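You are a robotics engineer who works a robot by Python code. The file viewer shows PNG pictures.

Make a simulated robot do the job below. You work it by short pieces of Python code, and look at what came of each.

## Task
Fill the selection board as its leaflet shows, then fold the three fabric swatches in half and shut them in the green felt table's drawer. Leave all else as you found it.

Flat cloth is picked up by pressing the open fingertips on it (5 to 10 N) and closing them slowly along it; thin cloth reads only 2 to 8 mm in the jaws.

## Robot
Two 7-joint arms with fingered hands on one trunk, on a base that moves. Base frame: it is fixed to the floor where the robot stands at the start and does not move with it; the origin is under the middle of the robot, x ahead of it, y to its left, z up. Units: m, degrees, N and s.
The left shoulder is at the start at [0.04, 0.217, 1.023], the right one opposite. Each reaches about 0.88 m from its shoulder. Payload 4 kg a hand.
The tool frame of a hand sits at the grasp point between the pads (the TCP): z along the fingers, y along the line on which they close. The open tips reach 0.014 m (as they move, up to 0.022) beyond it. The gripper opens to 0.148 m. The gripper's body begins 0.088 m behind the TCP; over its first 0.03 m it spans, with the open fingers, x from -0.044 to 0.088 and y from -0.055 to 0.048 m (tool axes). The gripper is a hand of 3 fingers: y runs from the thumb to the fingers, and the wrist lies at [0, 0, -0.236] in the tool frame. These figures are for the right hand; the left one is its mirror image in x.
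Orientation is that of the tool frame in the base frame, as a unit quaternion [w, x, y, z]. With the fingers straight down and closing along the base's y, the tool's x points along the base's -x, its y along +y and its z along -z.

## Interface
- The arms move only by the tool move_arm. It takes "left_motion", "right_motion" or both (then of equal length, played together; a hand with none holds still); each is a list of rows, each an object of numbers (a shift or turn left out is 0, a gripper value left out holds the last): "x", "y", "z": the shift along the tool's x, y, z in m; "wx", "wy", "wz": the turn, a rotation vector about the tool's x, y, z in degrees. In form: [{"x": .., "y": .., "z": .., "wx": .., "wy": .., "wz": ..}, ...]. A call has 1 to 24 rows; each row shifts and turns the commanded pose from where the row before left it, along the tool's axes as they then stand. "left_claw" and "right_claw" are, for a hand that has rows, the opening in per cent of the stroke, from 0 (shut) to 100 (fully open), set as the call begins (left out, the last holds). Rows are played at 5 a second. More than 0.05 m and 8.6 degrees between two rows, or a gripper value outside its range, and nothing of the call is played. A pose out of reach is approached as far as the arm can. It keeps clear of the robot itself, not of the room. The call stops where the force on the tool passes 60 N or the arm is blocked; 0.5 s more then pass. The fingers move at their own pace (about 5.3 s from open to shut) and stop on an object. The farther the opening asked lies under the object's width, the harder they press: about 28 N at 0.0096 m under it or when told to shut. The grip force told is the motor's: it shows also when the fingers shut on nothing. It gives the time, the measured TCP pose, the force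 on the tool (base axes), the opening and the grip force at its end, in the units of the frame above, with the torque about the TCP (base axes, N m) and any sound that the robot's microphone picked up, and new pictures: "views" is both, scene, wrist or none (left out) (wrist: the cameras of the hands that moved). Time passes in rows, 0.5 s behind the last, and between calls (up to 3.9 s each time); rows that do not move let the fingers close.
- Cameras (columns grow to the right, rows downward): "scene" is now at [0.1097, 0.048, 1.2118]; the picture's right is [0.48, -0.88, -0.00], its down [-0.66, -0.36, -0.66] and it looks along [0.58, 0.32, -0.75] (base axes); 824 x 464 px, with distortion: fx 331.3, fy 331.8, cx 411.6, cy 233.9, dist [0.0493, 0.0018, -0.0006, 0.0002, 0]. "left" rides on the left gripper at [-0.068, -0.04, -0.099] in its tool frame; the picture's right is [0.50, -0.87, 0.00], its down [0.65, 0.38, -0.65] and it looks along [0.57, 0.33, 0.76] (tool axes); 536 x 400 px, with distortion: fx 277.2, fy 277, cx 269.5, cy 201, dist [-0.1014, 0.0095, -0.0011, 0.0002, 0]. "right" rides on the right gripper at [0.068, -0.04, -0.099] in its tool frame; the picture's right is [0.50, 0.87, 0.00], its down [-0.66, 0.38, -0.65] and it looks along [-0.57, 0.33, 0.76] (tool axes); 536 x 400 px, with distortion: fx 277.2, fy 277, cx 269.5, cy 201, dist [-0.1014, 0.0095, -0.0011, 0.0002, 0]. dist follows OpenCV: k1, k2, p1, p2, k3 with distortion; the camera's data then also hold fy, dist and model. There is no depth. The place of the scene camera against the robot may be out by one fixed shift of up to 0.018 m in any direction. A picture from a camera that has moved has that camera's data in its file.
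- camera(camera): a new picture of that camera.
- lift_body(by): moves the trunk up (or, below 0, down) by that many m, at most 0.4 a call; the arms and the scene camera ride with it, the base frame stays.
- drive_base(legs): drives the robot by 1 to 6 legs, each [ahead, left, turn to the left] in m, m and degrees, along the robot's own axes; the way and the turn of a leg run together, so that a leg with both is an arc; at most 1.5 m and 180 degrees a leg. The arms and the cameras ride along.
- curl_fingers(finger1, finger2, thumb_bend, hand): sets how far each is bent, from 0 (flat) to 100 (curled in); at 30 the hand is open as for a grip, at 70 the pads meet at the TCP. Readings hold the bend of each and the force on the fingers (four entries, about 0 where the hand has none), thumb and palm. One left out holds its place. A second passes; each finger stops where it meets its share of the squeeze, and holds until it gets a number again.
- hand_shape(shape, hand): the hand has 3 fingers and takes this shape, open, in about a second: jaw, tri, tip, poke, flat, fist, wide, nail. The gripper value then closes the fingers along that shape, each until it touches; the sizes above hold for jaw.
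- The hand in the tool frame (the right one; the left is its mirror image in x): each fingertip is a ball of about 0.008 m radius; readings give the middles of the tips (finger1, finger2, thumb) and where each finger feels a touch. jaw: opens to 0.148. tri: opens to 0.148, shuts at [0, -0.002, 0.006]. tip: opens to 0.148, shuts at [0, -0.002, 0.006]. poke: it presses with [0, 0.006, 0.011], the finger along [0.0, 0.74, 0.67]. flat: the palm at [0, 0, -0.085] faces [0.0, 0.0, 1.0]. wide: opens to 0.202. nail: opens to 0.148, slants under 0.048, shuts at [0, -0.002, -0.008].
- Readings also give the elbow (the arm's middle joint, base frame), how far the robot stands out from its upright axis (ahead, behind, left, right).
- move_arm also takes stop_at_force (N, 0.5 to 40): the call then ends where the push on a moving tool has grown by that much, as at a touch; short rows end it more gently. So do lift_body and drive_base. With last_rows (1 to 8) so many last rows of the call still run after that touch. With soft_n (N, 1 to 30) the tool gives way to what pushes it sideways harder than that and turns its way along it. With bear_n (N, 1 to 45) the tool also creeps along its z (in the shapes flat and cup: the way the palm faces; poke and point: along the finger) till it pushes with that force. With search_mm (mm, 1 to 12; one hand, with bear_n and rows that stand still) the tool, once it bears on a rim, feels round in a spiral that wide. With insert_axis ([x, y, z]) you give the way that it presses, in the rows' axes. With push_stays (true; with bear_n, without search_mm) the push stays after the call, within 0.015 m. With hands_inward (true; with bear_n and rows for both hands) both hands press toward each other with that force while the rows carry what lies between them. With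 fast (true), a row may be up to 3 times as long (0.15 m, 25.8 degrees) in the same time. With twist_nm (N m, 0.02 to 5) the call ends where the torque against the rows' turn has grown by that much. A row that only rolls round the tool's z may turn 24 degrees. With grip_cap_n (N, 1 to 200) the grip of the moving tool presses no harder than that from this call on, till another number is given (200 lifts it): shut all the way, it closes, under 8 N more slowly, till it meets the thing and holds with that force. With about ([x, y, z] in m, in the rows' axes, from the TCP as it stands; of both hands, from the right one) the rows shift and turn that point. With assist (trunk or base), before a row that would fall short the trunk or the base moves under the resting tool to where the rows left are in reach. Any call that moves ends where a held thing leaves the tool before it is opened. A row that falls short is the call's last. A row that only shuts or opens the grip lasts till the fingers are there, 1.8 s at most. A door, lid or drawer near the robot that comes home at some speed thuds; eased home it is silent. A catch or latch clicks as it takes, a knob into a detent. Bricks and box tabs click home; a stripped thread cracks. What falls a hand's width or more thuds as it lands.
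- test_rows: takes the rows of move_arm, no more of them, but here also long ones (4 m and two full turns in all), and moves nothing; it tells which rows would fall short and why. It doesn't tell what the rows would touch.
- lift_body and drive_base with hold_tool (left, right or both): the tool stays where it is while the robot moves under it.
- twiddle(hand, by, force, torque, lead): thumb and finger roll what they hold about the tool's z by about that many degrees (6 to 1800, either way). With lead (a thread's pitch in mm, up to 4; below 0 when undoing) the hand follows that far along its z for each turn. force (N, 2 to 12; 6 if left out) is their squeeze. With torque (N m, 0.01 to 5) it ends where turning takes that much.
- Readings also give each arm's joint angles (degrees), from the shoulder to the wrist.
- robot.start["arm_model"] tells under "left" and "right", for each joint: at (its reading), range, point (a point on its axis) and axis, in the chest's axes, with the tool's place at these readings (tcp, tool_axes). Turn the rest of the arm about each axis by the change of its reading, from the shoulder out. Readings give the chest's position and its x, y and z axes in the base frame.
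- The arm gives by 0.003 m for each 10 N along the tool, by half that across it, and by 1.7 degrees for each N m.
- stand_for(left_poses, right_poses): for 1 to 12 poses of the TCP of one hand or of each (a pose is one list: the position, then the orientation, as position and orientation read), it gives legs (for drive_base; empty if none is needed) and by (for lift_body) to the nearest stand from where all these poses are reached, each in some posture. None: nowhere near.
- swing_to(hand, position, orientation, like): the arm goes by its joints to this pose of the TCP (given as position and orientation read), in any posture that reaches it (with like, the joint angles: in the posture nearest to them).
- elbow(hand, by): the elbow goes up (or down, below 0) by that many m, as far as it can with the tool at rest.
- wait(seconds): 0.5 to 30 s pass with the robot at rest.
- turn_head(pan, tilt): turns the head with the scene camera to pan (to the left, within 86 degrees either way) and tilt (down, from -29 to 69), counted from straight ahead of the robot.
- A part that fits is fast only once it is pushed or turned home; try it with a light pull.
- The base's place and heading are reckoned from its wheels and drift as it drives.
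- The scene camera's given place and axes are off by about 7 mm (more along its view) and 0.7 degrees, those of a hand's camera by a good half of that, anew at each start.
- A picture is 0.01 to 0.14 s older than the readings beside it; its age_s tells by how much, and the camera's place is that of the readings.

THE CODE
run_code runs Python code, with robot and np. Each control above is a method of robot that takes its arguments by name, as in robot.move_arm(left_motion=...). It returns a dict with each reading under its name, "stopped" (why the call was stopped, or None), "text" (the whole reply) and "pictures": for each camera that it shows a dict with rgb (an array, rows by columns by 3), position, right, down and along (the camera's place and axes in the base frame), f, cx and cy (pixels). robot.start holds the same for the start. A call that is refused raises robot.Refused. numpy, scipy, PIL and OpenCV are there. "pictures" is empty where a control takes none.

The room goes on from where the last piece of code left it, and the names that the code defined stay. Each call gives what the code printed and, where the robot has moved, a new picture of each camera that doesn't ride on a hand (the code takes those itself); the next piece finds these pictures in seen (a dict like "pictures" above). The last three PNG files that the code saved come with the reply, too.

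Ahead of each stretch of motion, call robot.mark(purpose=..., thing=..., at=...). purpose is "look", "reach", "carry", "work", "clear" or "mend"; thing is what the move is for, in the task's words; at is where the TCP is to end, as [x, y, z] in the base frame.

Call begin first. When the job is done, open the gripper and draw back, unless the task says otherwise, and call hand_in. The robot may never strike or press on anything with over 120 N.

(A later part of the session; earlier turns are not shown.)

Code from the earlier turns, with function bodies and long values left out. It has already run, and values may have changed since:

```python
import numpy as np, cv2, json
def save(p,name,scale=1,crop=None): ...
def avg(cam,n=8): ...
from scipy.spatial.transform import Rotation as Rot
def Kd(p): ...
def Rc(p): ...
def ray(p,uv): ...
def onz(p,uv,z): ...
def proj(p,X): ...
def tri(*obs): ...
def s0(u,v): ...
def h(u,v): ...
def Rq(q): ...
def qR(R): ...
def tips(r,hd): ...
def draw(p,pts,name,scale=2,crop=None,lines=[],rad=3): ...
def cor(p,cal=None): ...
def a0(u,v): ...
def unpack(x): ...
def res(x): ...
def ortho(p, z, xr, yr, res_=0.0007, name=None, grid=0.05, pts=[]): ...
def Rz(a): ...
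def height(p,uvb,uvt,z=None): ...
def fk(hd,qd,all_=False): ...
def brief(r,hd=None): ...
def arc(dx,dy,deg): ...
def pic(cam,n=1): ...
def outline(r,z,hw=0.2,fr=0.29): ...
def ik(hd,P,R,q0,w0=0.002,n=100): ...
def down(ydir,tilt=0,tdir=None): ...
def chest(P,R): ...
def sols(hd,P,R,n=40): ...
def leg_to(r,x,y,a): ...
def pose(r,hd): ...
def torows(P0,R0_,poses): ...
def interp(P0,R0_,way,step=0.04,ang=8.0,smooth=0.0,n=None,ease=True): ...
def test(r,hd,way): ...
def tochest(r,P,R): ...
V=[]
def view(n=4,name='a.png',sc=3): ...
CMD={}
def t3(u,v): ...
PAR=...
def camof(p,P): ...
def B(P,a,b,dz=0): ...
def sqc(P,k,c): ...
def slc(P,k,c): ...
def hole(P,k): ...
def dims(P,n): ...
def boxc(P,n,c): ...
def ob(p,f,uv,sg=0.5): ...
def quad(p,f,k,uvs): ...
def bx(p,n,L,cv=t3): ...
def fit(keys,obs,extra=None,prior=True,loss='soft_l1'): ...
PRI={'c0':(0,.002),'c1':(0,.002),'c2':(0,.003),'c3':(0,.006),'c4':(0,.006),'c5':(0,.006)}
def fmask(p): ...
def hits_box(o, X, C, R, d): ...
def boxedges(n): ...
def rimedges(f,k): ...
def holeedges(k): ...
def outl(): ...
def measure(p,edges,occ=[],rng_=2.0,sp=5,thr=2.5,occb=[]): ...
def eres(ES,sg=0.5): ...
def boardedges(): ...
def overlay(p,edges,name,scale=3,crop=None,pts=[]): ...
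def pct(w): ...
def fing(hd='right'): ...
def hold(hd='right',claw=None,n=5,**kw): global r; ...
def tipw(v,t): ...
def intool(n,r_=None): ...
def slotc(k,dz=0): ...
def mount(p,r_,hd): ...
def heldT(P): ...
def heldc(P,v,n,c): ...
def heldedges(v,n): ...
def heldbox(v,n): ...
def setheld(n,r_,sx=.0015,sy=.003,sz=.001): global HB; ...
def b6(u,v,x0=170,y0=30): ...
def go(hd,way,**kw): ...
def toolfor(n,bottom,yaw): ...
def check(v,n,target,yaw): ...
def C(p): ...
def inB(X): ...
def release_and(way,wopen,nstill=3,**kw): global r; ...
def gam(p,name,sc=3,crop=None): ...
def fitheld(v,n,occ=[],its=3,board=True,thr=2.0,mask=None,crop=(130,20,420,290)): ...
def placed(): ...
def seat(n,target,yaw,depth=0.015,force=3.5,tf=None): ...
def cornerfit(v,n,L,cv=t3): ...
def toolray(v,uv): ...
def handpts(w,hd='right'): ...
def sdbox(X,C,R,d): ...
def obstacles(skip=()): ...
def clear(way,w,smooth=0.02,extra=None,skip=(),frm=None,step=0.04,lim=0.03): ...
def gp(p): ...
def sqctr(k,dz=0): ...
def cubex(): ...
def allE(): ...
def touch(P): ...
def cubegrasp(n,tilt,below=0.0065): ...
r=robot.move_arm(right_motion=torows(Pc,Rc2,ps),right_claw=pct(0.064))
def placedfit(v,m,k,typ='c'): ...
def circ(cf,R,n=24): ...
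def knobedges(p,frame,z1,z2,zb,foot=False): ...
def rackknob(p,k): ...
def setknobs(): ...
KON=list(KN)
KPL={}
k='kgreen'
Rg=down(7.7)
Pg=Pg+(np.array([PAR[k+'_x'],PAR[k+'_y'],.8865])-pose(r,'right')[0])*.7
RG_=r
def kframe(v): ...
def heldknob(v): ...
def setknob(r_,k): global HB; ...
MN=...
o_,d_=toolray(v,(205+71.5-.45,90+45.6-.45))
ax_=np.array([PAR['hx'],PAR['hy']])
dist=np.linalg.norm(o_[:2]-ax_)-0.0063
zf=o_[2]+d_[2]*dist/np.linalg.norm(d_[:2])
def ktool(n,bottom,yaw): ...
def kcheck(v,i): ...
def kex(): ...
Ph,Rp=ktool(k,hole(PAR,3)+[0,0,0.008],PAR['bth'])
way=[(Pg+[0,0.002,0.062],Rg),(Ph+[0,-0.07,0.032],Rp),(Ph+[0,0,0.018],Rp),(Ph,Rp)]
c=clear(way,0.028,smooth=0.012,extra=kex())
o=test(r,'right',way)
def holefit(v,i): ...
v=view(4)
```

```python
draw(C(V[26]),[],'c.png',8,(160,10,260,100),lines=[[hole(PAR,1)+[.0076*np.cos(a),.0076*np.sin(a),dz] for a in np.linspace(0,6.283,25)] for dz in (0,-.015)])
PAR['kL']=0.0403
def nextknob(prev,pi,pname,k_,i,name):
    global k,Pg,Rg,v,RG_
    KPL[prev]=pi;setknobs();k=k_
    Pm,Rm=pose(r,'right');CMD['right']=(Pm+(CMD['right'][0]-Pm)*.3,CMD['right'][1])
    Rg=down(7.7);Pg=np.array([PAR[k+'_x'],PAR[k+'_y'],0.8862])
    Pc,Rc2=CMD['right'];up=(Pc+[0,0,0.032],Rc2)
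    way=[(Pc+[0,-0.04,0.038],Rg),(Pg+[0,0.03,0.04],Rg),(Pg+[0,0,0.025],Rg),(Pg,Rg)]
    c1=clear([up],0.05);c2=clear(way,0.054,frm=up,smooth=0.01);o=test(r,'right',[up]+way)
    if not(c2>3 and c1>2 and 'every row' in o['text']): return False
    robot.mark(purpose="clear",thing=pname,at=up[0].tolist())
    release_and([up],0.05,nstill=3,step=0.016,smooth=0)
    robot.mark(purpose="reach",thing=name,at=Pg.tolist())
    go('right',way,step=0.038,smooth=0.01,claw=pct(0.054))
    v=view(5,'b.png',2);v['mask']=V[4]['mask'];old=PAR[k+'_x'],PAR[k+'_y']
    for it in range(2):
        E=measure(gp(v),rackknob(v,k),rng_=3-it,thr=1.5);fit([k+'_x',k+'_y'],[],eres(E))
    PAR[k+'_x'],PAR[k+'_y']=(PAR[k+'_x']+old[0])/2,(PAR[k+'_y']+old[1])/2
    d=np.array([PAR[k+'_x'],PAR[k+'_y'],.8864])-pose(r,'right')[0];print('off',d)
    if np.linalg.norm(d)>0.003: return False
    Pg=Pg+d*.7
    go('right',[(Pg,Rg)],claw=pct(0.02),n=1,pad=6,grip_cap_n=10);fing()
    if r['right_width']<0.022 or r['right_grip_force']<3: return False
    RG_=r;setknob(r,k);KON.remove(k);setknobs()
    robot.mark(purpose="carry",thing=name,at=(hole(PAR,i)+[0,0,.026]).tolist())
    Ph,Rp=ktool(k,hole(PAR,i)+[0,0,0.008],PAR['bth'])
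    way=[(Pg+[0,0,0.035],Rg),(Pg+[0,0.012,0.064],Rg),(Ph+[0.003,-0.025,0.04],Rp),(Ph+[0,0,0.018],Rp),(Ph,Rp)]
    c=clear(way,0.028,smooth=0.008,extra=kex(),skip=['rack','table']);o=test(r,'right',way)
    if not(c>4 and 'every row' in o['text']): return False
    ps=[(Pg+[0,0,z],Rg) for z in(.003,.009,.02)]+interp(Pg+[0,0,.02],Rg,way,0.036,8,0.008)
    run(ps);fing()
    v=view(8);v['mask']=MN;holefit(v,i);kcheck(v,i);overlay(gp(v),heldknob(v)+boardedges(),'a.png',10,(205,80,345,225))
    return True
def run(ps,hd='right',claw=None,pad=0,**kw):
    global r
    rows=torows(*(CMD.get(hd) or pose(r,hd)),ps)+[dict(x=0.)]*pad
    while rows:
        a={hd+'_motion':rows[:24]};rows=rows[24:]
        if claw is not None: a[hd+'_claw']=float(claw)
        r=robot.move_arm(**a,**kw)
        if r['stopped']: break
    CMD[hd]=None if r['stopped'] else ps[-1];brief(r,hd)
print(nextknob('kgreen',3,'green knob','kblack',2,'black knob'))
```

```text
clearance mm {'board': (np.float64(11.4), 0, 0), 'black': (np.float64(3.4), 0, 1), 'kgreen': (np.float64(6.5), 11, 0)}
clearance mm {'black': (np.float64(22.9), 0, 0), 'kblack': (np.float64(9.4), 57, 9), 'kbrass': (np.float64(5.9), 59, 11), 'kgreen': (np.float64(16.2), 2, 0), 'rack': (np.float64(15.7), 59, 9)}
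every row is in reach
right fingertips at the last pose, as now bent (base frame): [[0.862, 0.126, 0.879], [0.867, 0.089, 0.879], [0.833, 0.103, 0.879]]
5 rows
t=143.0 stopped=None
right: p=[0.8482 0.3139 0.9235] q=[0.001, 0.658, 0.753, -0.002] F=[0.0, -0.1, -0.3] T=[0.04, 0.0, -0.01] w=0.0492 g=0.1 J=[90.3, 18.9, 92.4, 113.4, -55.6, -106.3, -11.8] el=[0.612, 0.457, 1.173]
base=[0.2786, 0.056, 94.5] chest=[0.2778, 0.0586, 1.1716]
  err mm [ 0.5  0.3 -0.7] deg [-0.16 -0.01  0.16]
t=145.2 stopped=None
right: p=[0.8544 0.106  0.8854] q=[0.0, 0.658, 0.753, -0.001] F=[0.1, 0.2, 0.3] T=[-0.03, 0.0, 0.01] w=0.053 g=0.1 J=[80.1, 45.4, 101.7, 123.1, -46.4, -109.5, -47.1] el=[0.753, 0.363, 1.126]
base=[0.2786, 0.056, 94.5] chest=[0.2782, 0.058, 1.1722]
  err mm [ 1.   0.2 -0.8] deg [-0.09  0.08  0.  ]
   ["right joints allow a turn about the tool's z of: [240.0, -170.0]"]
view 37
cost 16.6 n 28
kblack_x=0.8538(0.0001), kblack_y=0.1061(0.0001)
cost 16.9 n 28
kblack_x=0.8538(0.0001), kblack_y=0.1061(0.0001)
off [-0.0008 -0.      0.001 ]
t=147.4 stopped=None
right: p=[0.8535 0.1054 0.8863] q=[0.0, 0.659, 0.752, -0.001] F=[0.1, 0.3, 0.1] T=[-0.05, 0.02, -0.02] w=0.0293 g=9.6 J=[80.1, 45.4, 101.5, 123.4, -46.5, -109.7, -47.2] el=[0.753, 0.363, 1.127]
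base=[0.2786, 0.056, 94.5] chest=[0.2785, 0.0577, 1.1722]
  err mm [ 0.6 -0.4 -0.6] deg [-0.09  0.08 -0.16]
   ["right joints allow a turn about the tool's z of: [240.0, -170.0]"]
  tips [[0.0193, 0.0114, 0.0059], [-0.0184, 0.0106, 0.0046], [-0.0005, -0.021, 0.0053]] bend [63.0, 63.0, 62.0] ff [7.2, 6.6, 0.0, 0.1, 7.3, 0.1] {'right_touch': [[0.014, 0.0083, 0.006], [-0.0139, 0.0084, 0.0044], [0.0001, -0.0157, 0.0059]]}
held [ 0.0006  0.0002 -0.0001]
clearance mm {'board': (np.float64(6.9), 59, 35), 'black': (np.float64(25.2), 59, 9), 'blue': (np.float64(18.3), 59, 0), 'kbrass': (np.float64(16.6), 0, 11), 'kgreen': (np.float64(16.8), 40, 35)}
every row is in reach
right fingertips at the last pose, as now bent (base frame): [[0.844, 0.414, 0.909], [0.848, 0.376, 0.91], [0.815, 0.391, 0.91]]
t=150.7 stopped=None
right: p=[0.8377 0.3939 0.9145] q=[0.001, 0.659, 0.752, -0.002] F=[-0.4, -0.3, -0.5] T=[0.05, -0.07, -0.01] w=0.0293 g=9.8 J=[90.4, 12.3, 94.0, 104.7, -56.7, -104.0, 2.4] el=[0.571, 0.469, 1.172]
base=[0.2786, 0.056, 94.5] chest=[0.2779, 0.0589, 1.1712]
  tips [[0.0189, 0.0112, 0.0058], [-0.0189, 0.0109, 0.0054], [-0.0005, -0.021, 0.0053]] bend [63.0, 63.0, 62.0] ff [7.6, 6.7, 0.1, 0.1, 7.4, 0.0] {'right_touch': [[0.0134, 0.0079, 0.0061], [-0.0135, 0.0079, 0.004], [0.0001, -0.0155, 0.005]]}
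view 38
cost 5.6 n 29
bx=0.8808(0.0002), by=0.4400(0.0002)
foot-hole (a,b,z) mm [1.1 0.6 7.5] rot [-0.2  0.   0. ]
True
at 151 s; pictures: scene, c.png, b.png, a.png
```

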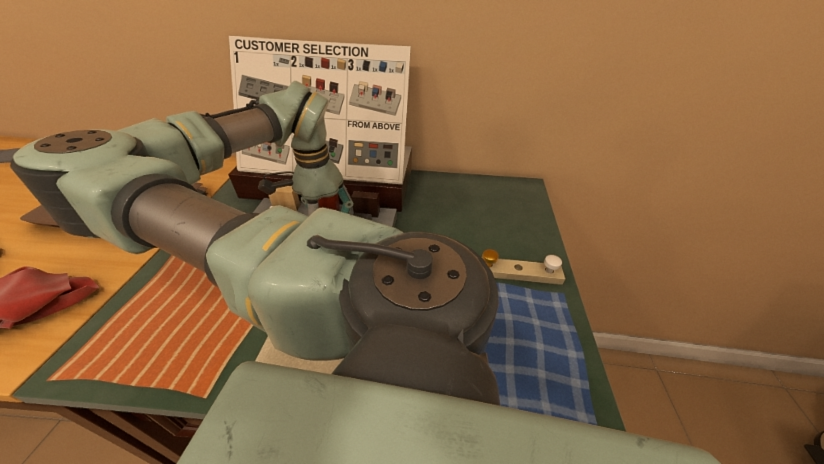

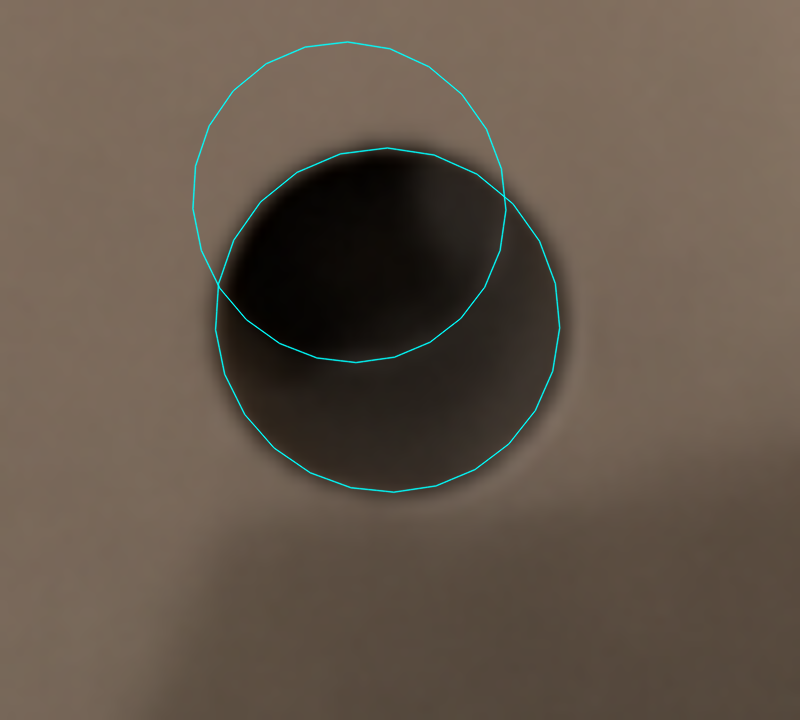

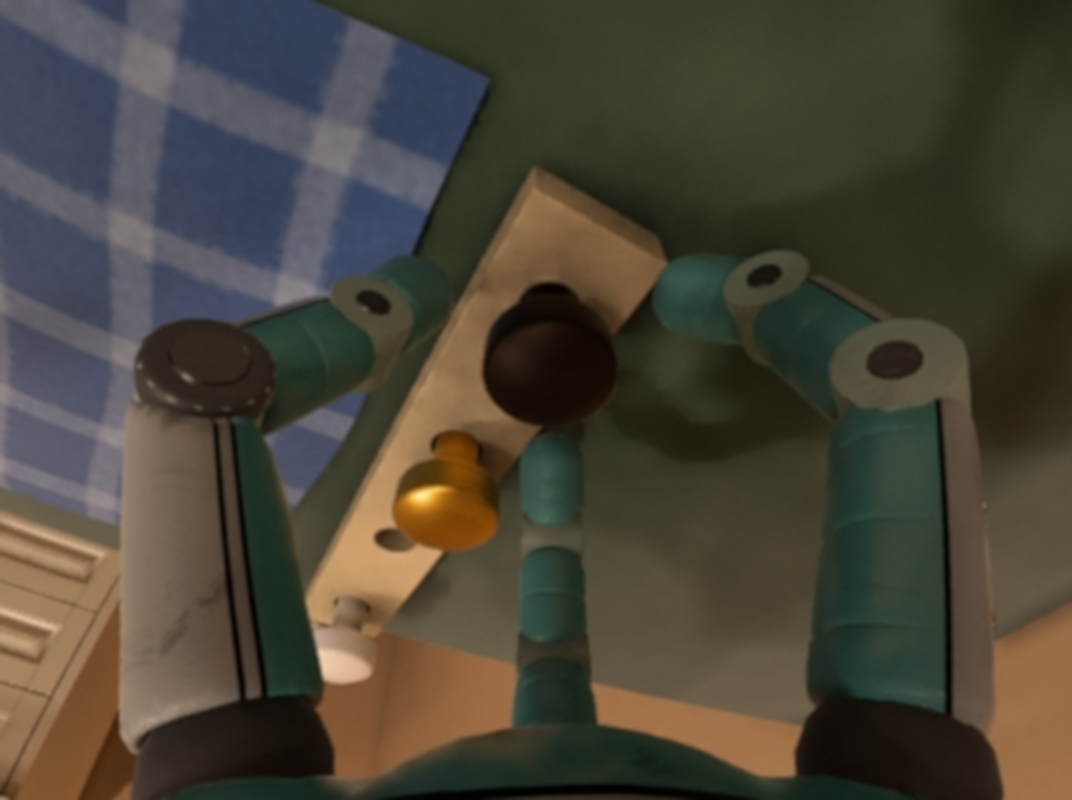

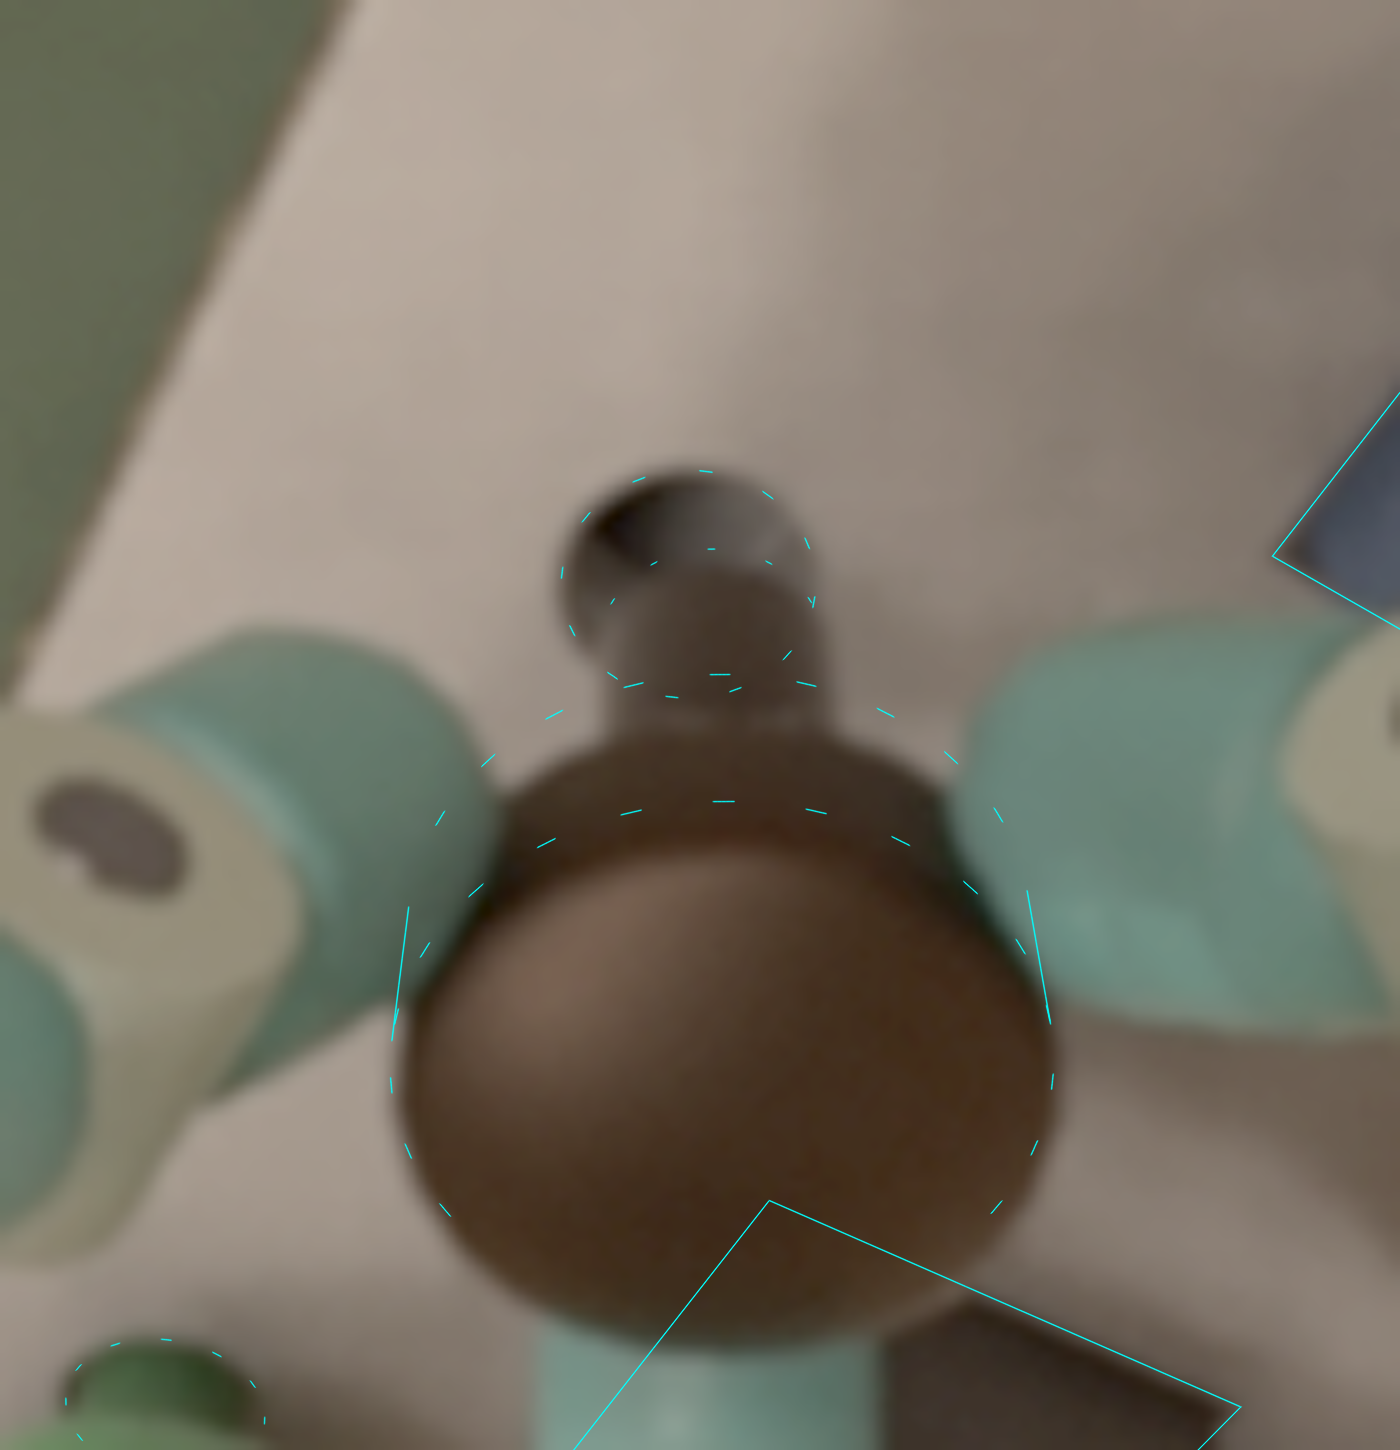

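```python
PAR['hx']-=0.00035;PAR['hy']+=0.0002
seat(k,hole(PAR,2),PAR['bth'],depth=0.015,tf=ktool)
v=view(4);kcheck(v,2);gam(v,'a.png',4,(120,30,420,280))
```

```text
t=152.9 stopped=stopped in row 7 (right hand): the force on the tool changed by as much as was asked; the commanded pose now lies on the row's line, as far along as the tool got
right: p=[0.8362 0.393  0.8913] q=[0.001, 0.658, 0.753, -0.002] F=[-0.3, 0.3, 1.0] T=[-0.02, -0.01, 0.0] w=0.0296 g=9.4 J=[88.0, 12.3, 96.4, 104.6, -54.7, -102.3, 1.4] el=[0.57, 0.468, 1.156]
base=[0.2786, 0.056, 94.5] chest=[0.2777, 0.0589, 1.1712]
  err mm [0.4 0.2 3.3] deg [-0.16 -0.01  0.16]
   ["right joints allow a turn about the tool's z of: [180.0, -220.0]", "stopped in row 7 (right hand): the force on the tool changed by as much as was asked; the commanded pose now lies on the row's line, as far along as the tool got"]
  tips [[0.0189, 0.0112, 0.0058], [-0.0187, 0.0109, 0.0046], [-0.0005, -0.021, 0.0053]] bend [63.0, 63.0, 62.0] ff [8.5, 7.3, 0.0, 0.0, 8.2, 0.0] {'right_touch': [[0.0138, 0.0078, 0.0065], [-0.0133, 0.0086, 0.0044], [0.0004, -0.0144, 0.0061]]}
view 39
foot-hole (a,b,z) mm [ -0.3  -0.4 -15.7] rot [-0.2  0.   0.2]
at 153 s; pictures: scene, a.png
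```

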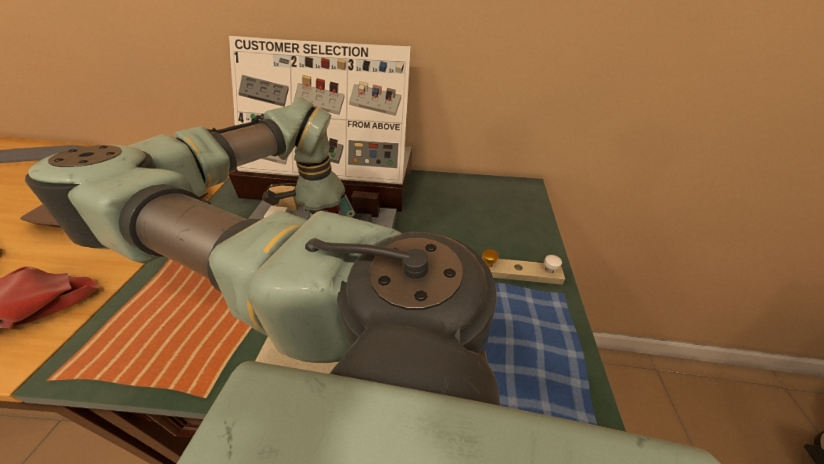

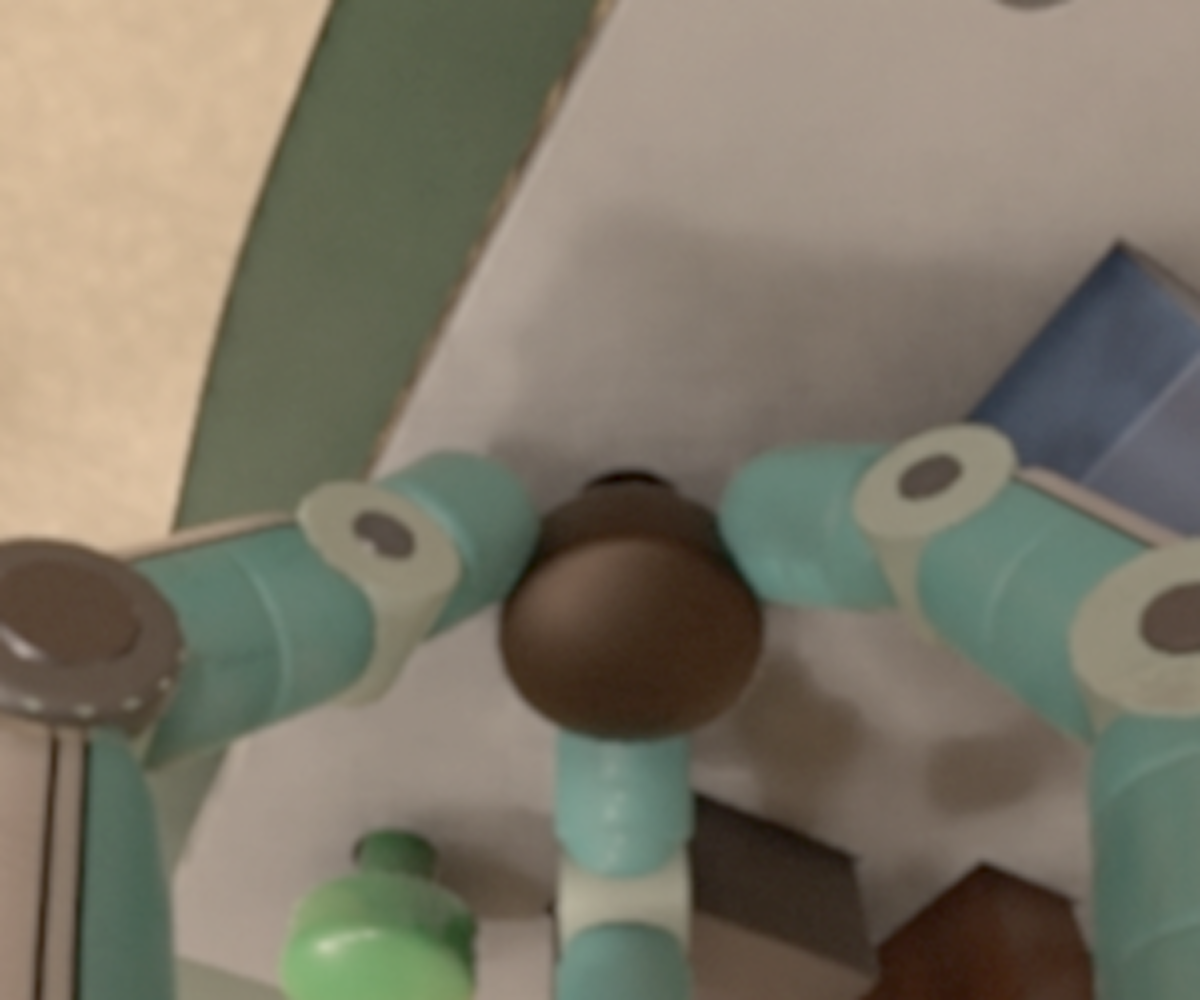

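```python
print(nextknob('kblack',2,'black knob','kwhite',1,'white knob'))
```

```text
clearance mm {'board': (np.float64(10.5), 0, 0), 'black': (np.float64(6.0), 0, 10), 'blue': (np.float64(3.7), 0, 1), 'kgreen': (np.float64(21.7), 0, 12), 'kblack': (np.float64(6.7), 7, 0)}
clearance mm {'black': (np.float64(23.4), 0, 9), 'blue': (np.float64(23.2), 0, 0), 'kbrass': (np.float64(24.0), 46, 0), 'kwhite': (np.float64(9.4), 58, 9), 'kgreen': (np.float64(18.1), 3, 9), 'kblack': (np.float64(15.5), 1, 0), 'rack': (np.float64(15.7), 59, 0)}
every row is in reach
right fingertips at the last pose, as now bent (base frame): [[0.886, -0.057, 0.88], [0.89, -0.095, 0.88], [0.856, -0.08, 0.88]]
5 rows
t=155.2 stopped=None
right: p=[0.8356 0.3925 0.9229] q=[0.001, 0.659, 0.752, -0.002] F=[-0.2, 0.1, -0.5] T=[-0.01, -0.04, -0.01] w=0.0502 g=0.1 J=[91.4, 12.1, 93.3, 105.2, -57.5, -104.3, 2.3] el=[0.57, 0.469, 1.179]
base=[0.2786, 0.056, 94.5] chest=[0.2774, 0.0587, 1.1712]
  err mm [-0.5 -0.4 -0.4] deg [-0.16 -0.01  0.  ]
t=158.7 stopped=None
right: p=[ 0.8796 -0.0769  0.886 ] q=[0.0, 0.658, 0.753, -0.001] F=[0.2, 0.7, 0.1] T=[-0.12, 0.03, 0.0] w=0.0549 g=0.0 J=[75.1, 75.6, 110.3, 107.3, -52.6, -103.3, -64.7] el=[0.846, 0.197, 1.147]
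base=[0.2786, 0.056, 94.5] chest=[0.2788, 0.057, 1.1725]
  err mm [ 1.2  0.7 -0.2] deg [-0.09  0.08  0.  ]
   ["right joints allow a turn about the tool's z of: [240.0, -150.0]"]
view 40
cost 21.8 n 32
kwhite_x=0.8783(0.0001), kwhite_y=-0.0777(0.0001)
cost 18.4 n 31
kwhite_x=0.8783(0.0001), kwhite_y=-0.0777(0.0001)
off [-0.0012 -0.0007  0.0004]
t=160.1 stopped=None
right: p=[ 0.879  -0.0776  0.8859] q=[0.0, 0.659, 0.752, -0.001] F=[0.4, 0.4, -0.4] T=[-0.06, 0.07, -0.01] w=0.03 g=10.4 J=[75.1, 75.7, 110.4, 107.4, -52.6, -103.2, -64.9] el=[0.846, 0.197, 1.147]
base=[0.2786, 0.056, 94.5] chest=[0.2788, 0.0566, 1.1725]
  err mm [ 1.4  0.5 -0.6] deg [-0.09  0.08 -0.16]
   ["right joints allow a turn about the tool's z of: [240.0, -150.0]"]
  tips [[0.0185, 0.0097, 0.0051], [-0.0189, 0.0108, 0.0048], [-0.0006, -0.0213, 0.005]] bend [63.0, 63.0, 62.0] ff [7.8, 7.7, 0.1, 0.0, 7.5, 0.0] {'right_touch': [[0.0138, 0.0074, 0.0061], [-0.0145, 0.008, 0.0065], [0.0003, -0.0161, 0.0063]]}
held [ 0.     -0.0006 -0.0005]
clearance mm {'board': (np.float64(6.5), 59, 35), 'blue': (np.float64(17.6), 59, 9), 'white': (np.float64(24.9), 59, 0), 'kbrass': (np.float64(20.4), 15, 35), 'kgreen': (np.float64(16.4), 41, 35), 'kblack': (np.float64(16.9), 48, 35)}
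every row is in reach
right fingertips at the last pose, as now bent (base frame): [[0.831, 0.492, 0.91], [0.837, 0.456, 0.911], [0.803, 0.47, 0.91]]
t=164.9 stopped=None
right: p=[0.8263 0.4738 0.9131] q=[0.001, 0.659, 0.752, -0.002] F=[-0.4, 0.2, -0.4] T=[-0.04, -0.06, 0.01] w=0.0296 g=9.3 J=[89.4, 8.8, 93.5, 92.4, -56.2, -104.9, 18.7] el=[0.549, 0.473, 1.168]
base=[0.2786, 0.056, 94.5] chest=[0.2776, 0.0589, 1.1724]
  tips [[0.0185, 0.0097, 0.0051], [-0.018, 0.0104, 0.0051], [-0.0006, -0.0213, 0.005]] bend [64.0, 63.0, 62.0] ff [7.2, 7.5, 0.0, 0.0, 7.0, 0.0] {'right_touch': [[0.0128, 0.0081, 0.0055], [-0.0142, 0.0078, 0.0055], [-0.0015, -0.0149, 0.0065]]}
view 41
cost 10.0 n 32
bx=0.8809(0.0002), by=0.4400(0.0001)
foot-hole (a,b,z) mm [-0.2  0.9  6.5] rot [-0.2  0.   0. ]
True
at 165 s; pictures: scene, b.png, a.png
```

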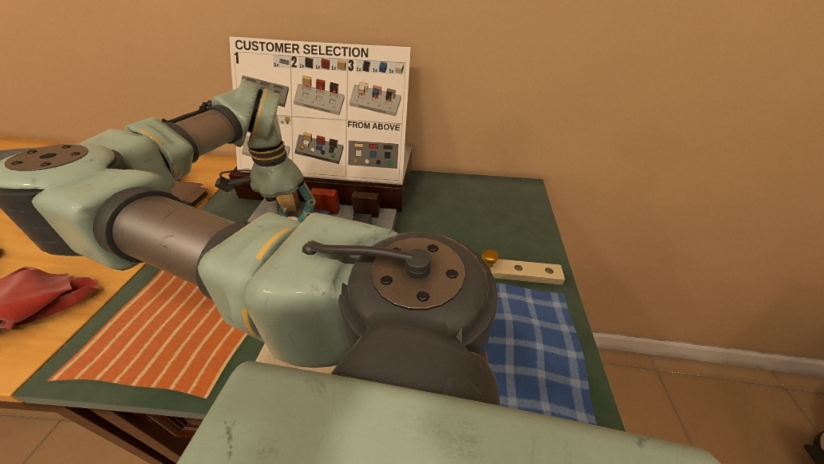

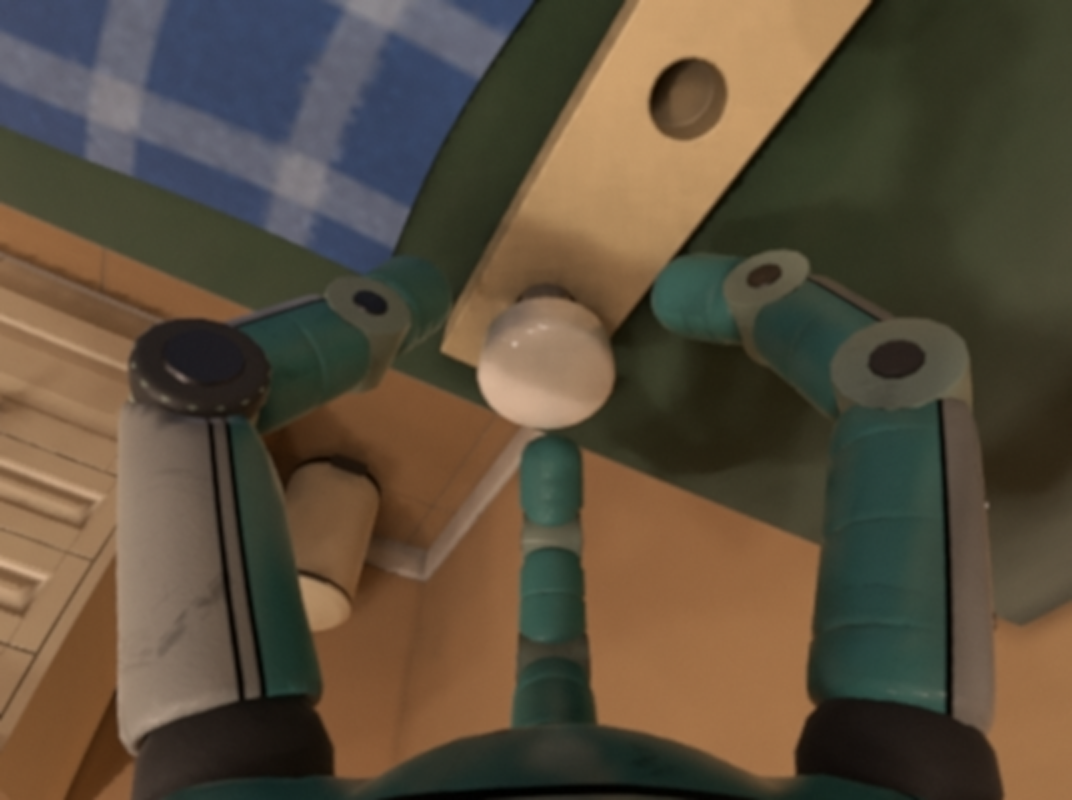

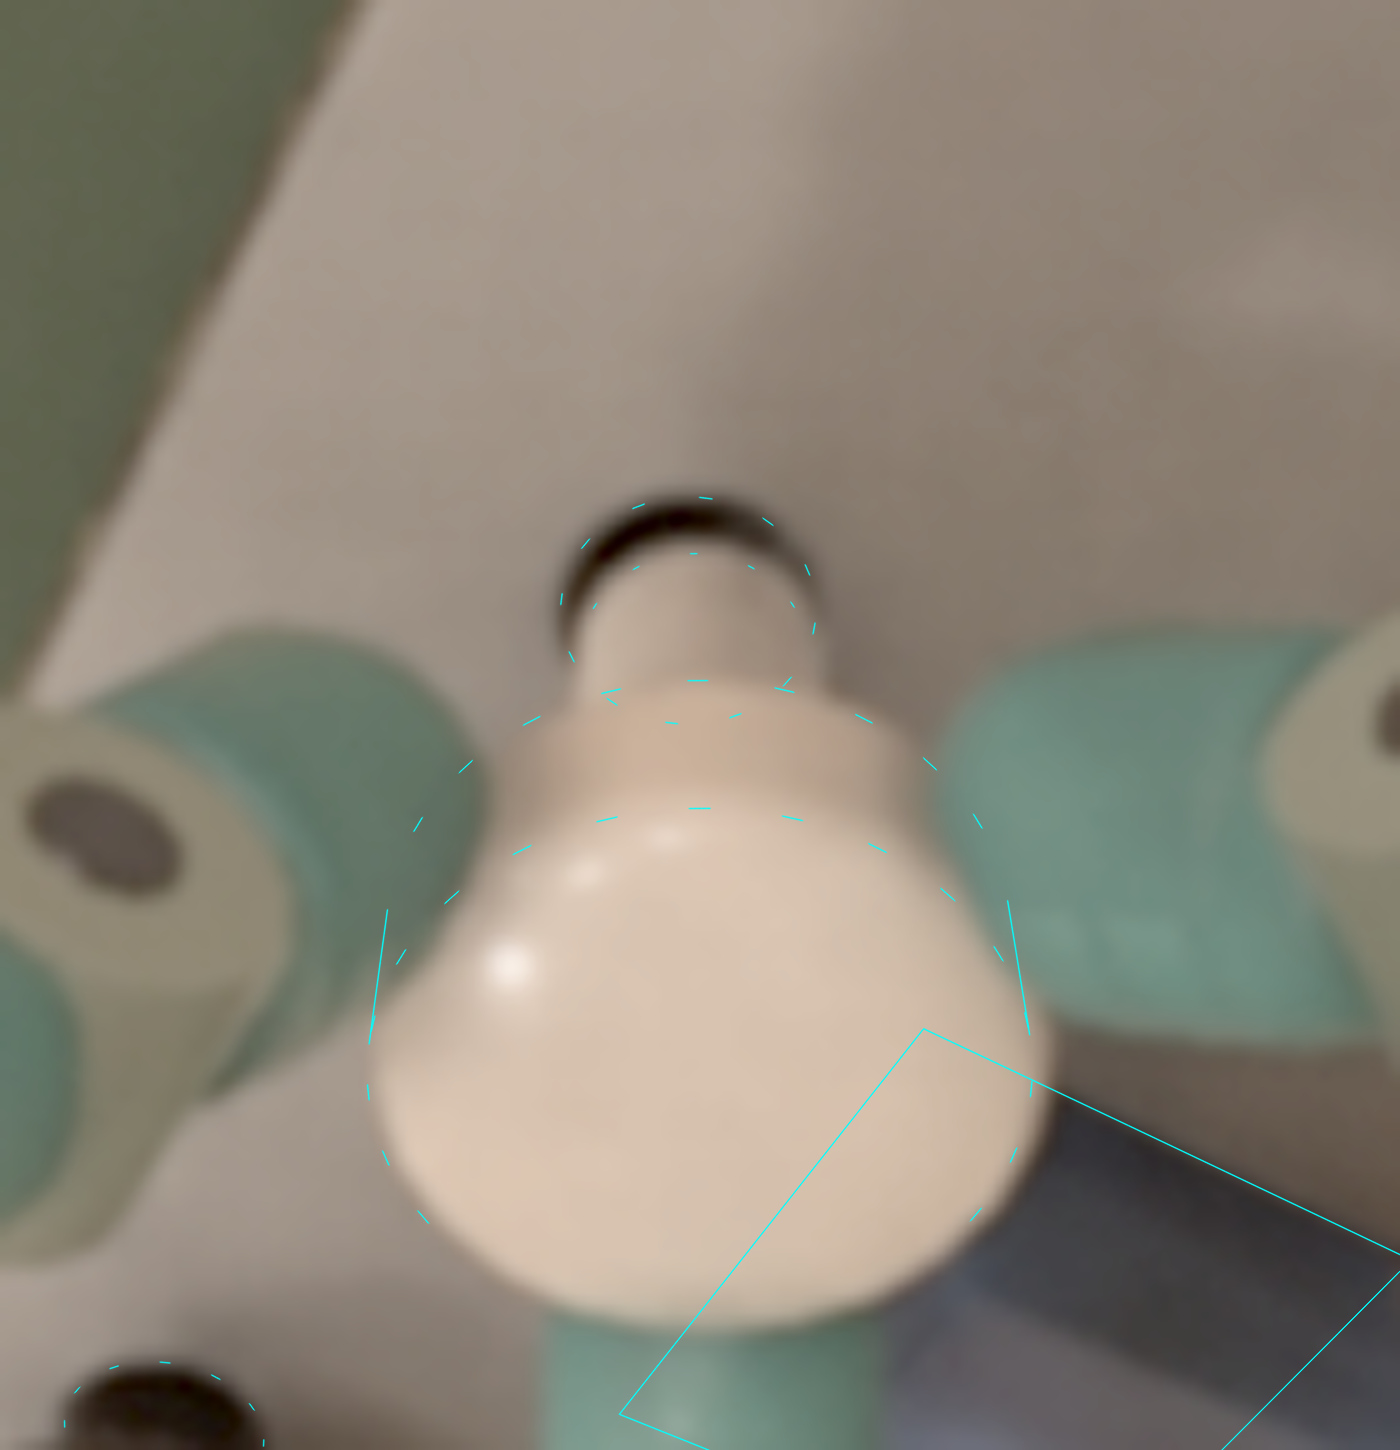

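```python
PAR['hx']+=0.0002
seat(k,hole(PAR,1),PAR['bth'],depth=0.015,tf=ktool)
v=view(3);kcheck(v,1);gam(v,'c.png',3,(120,30,420,280))
if kframe(v)(PAR,-PAR['kL'])[0][2]-hole(PAR,1)[2]<-0.0135:
    print(nextknob('kwhite',1,'white knob','kbrass',0,'brass knob'))
```

```text
t=166.9 stopped=stopped in row 7 (right hand): the force on the tool changed by as much as was asked; the commanded pose now lies on the row's line, as far along as the tool got
right: p=[0.8267 0.4733 0.8943] q=[0.001, 0.658, 0.753, -0.002] F=[-0.2, 0.4, 0.9] T=[-0.07, 0.05, -0.01] w=0.0298 g=9.5 J=[87.5, 8.9, 94.9, 92.2, -54.9, -103.5, 17.9] el=[0.549, 0.472, 1.155]
base=[0.2786, 0.056, 94.5] chest=[0.2776, 0.0591, 1.1723]
  err mm [-0.1  1.3  6.7] deg [-0.16 -0.01  0.16]
   ["right joints allow a turn about the tool's z of: [160.0, -240.0]", "stopped in row 7 (right hand): the force on the tool changed by as much as was asked; the commanded pose now lies on the row's line, as far along as the tool got"]
  tips [[0.0185, 0.0097, 0.0051], [-0.0177, 0.0096, 0.0051], [-0.0006, -0.0213, 0.005]] bend [64.0, 63.0, 62.0] ff [7.7, 8.9, 0.0, 0.0, 8.6, 0.1] {'right_touch': [[0.0135, 0.0081, 0.0063], [-0.0137, 0.0081, 0.006], [-0.0013, -0.0166, 0.0061]]}
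view 42
foot-hole (a,b,z) mm [  0.1   0.6 -12.3] rot [-0.2  0.   0.2]
at 167 s; pictures: scene, a.png, c.png
```

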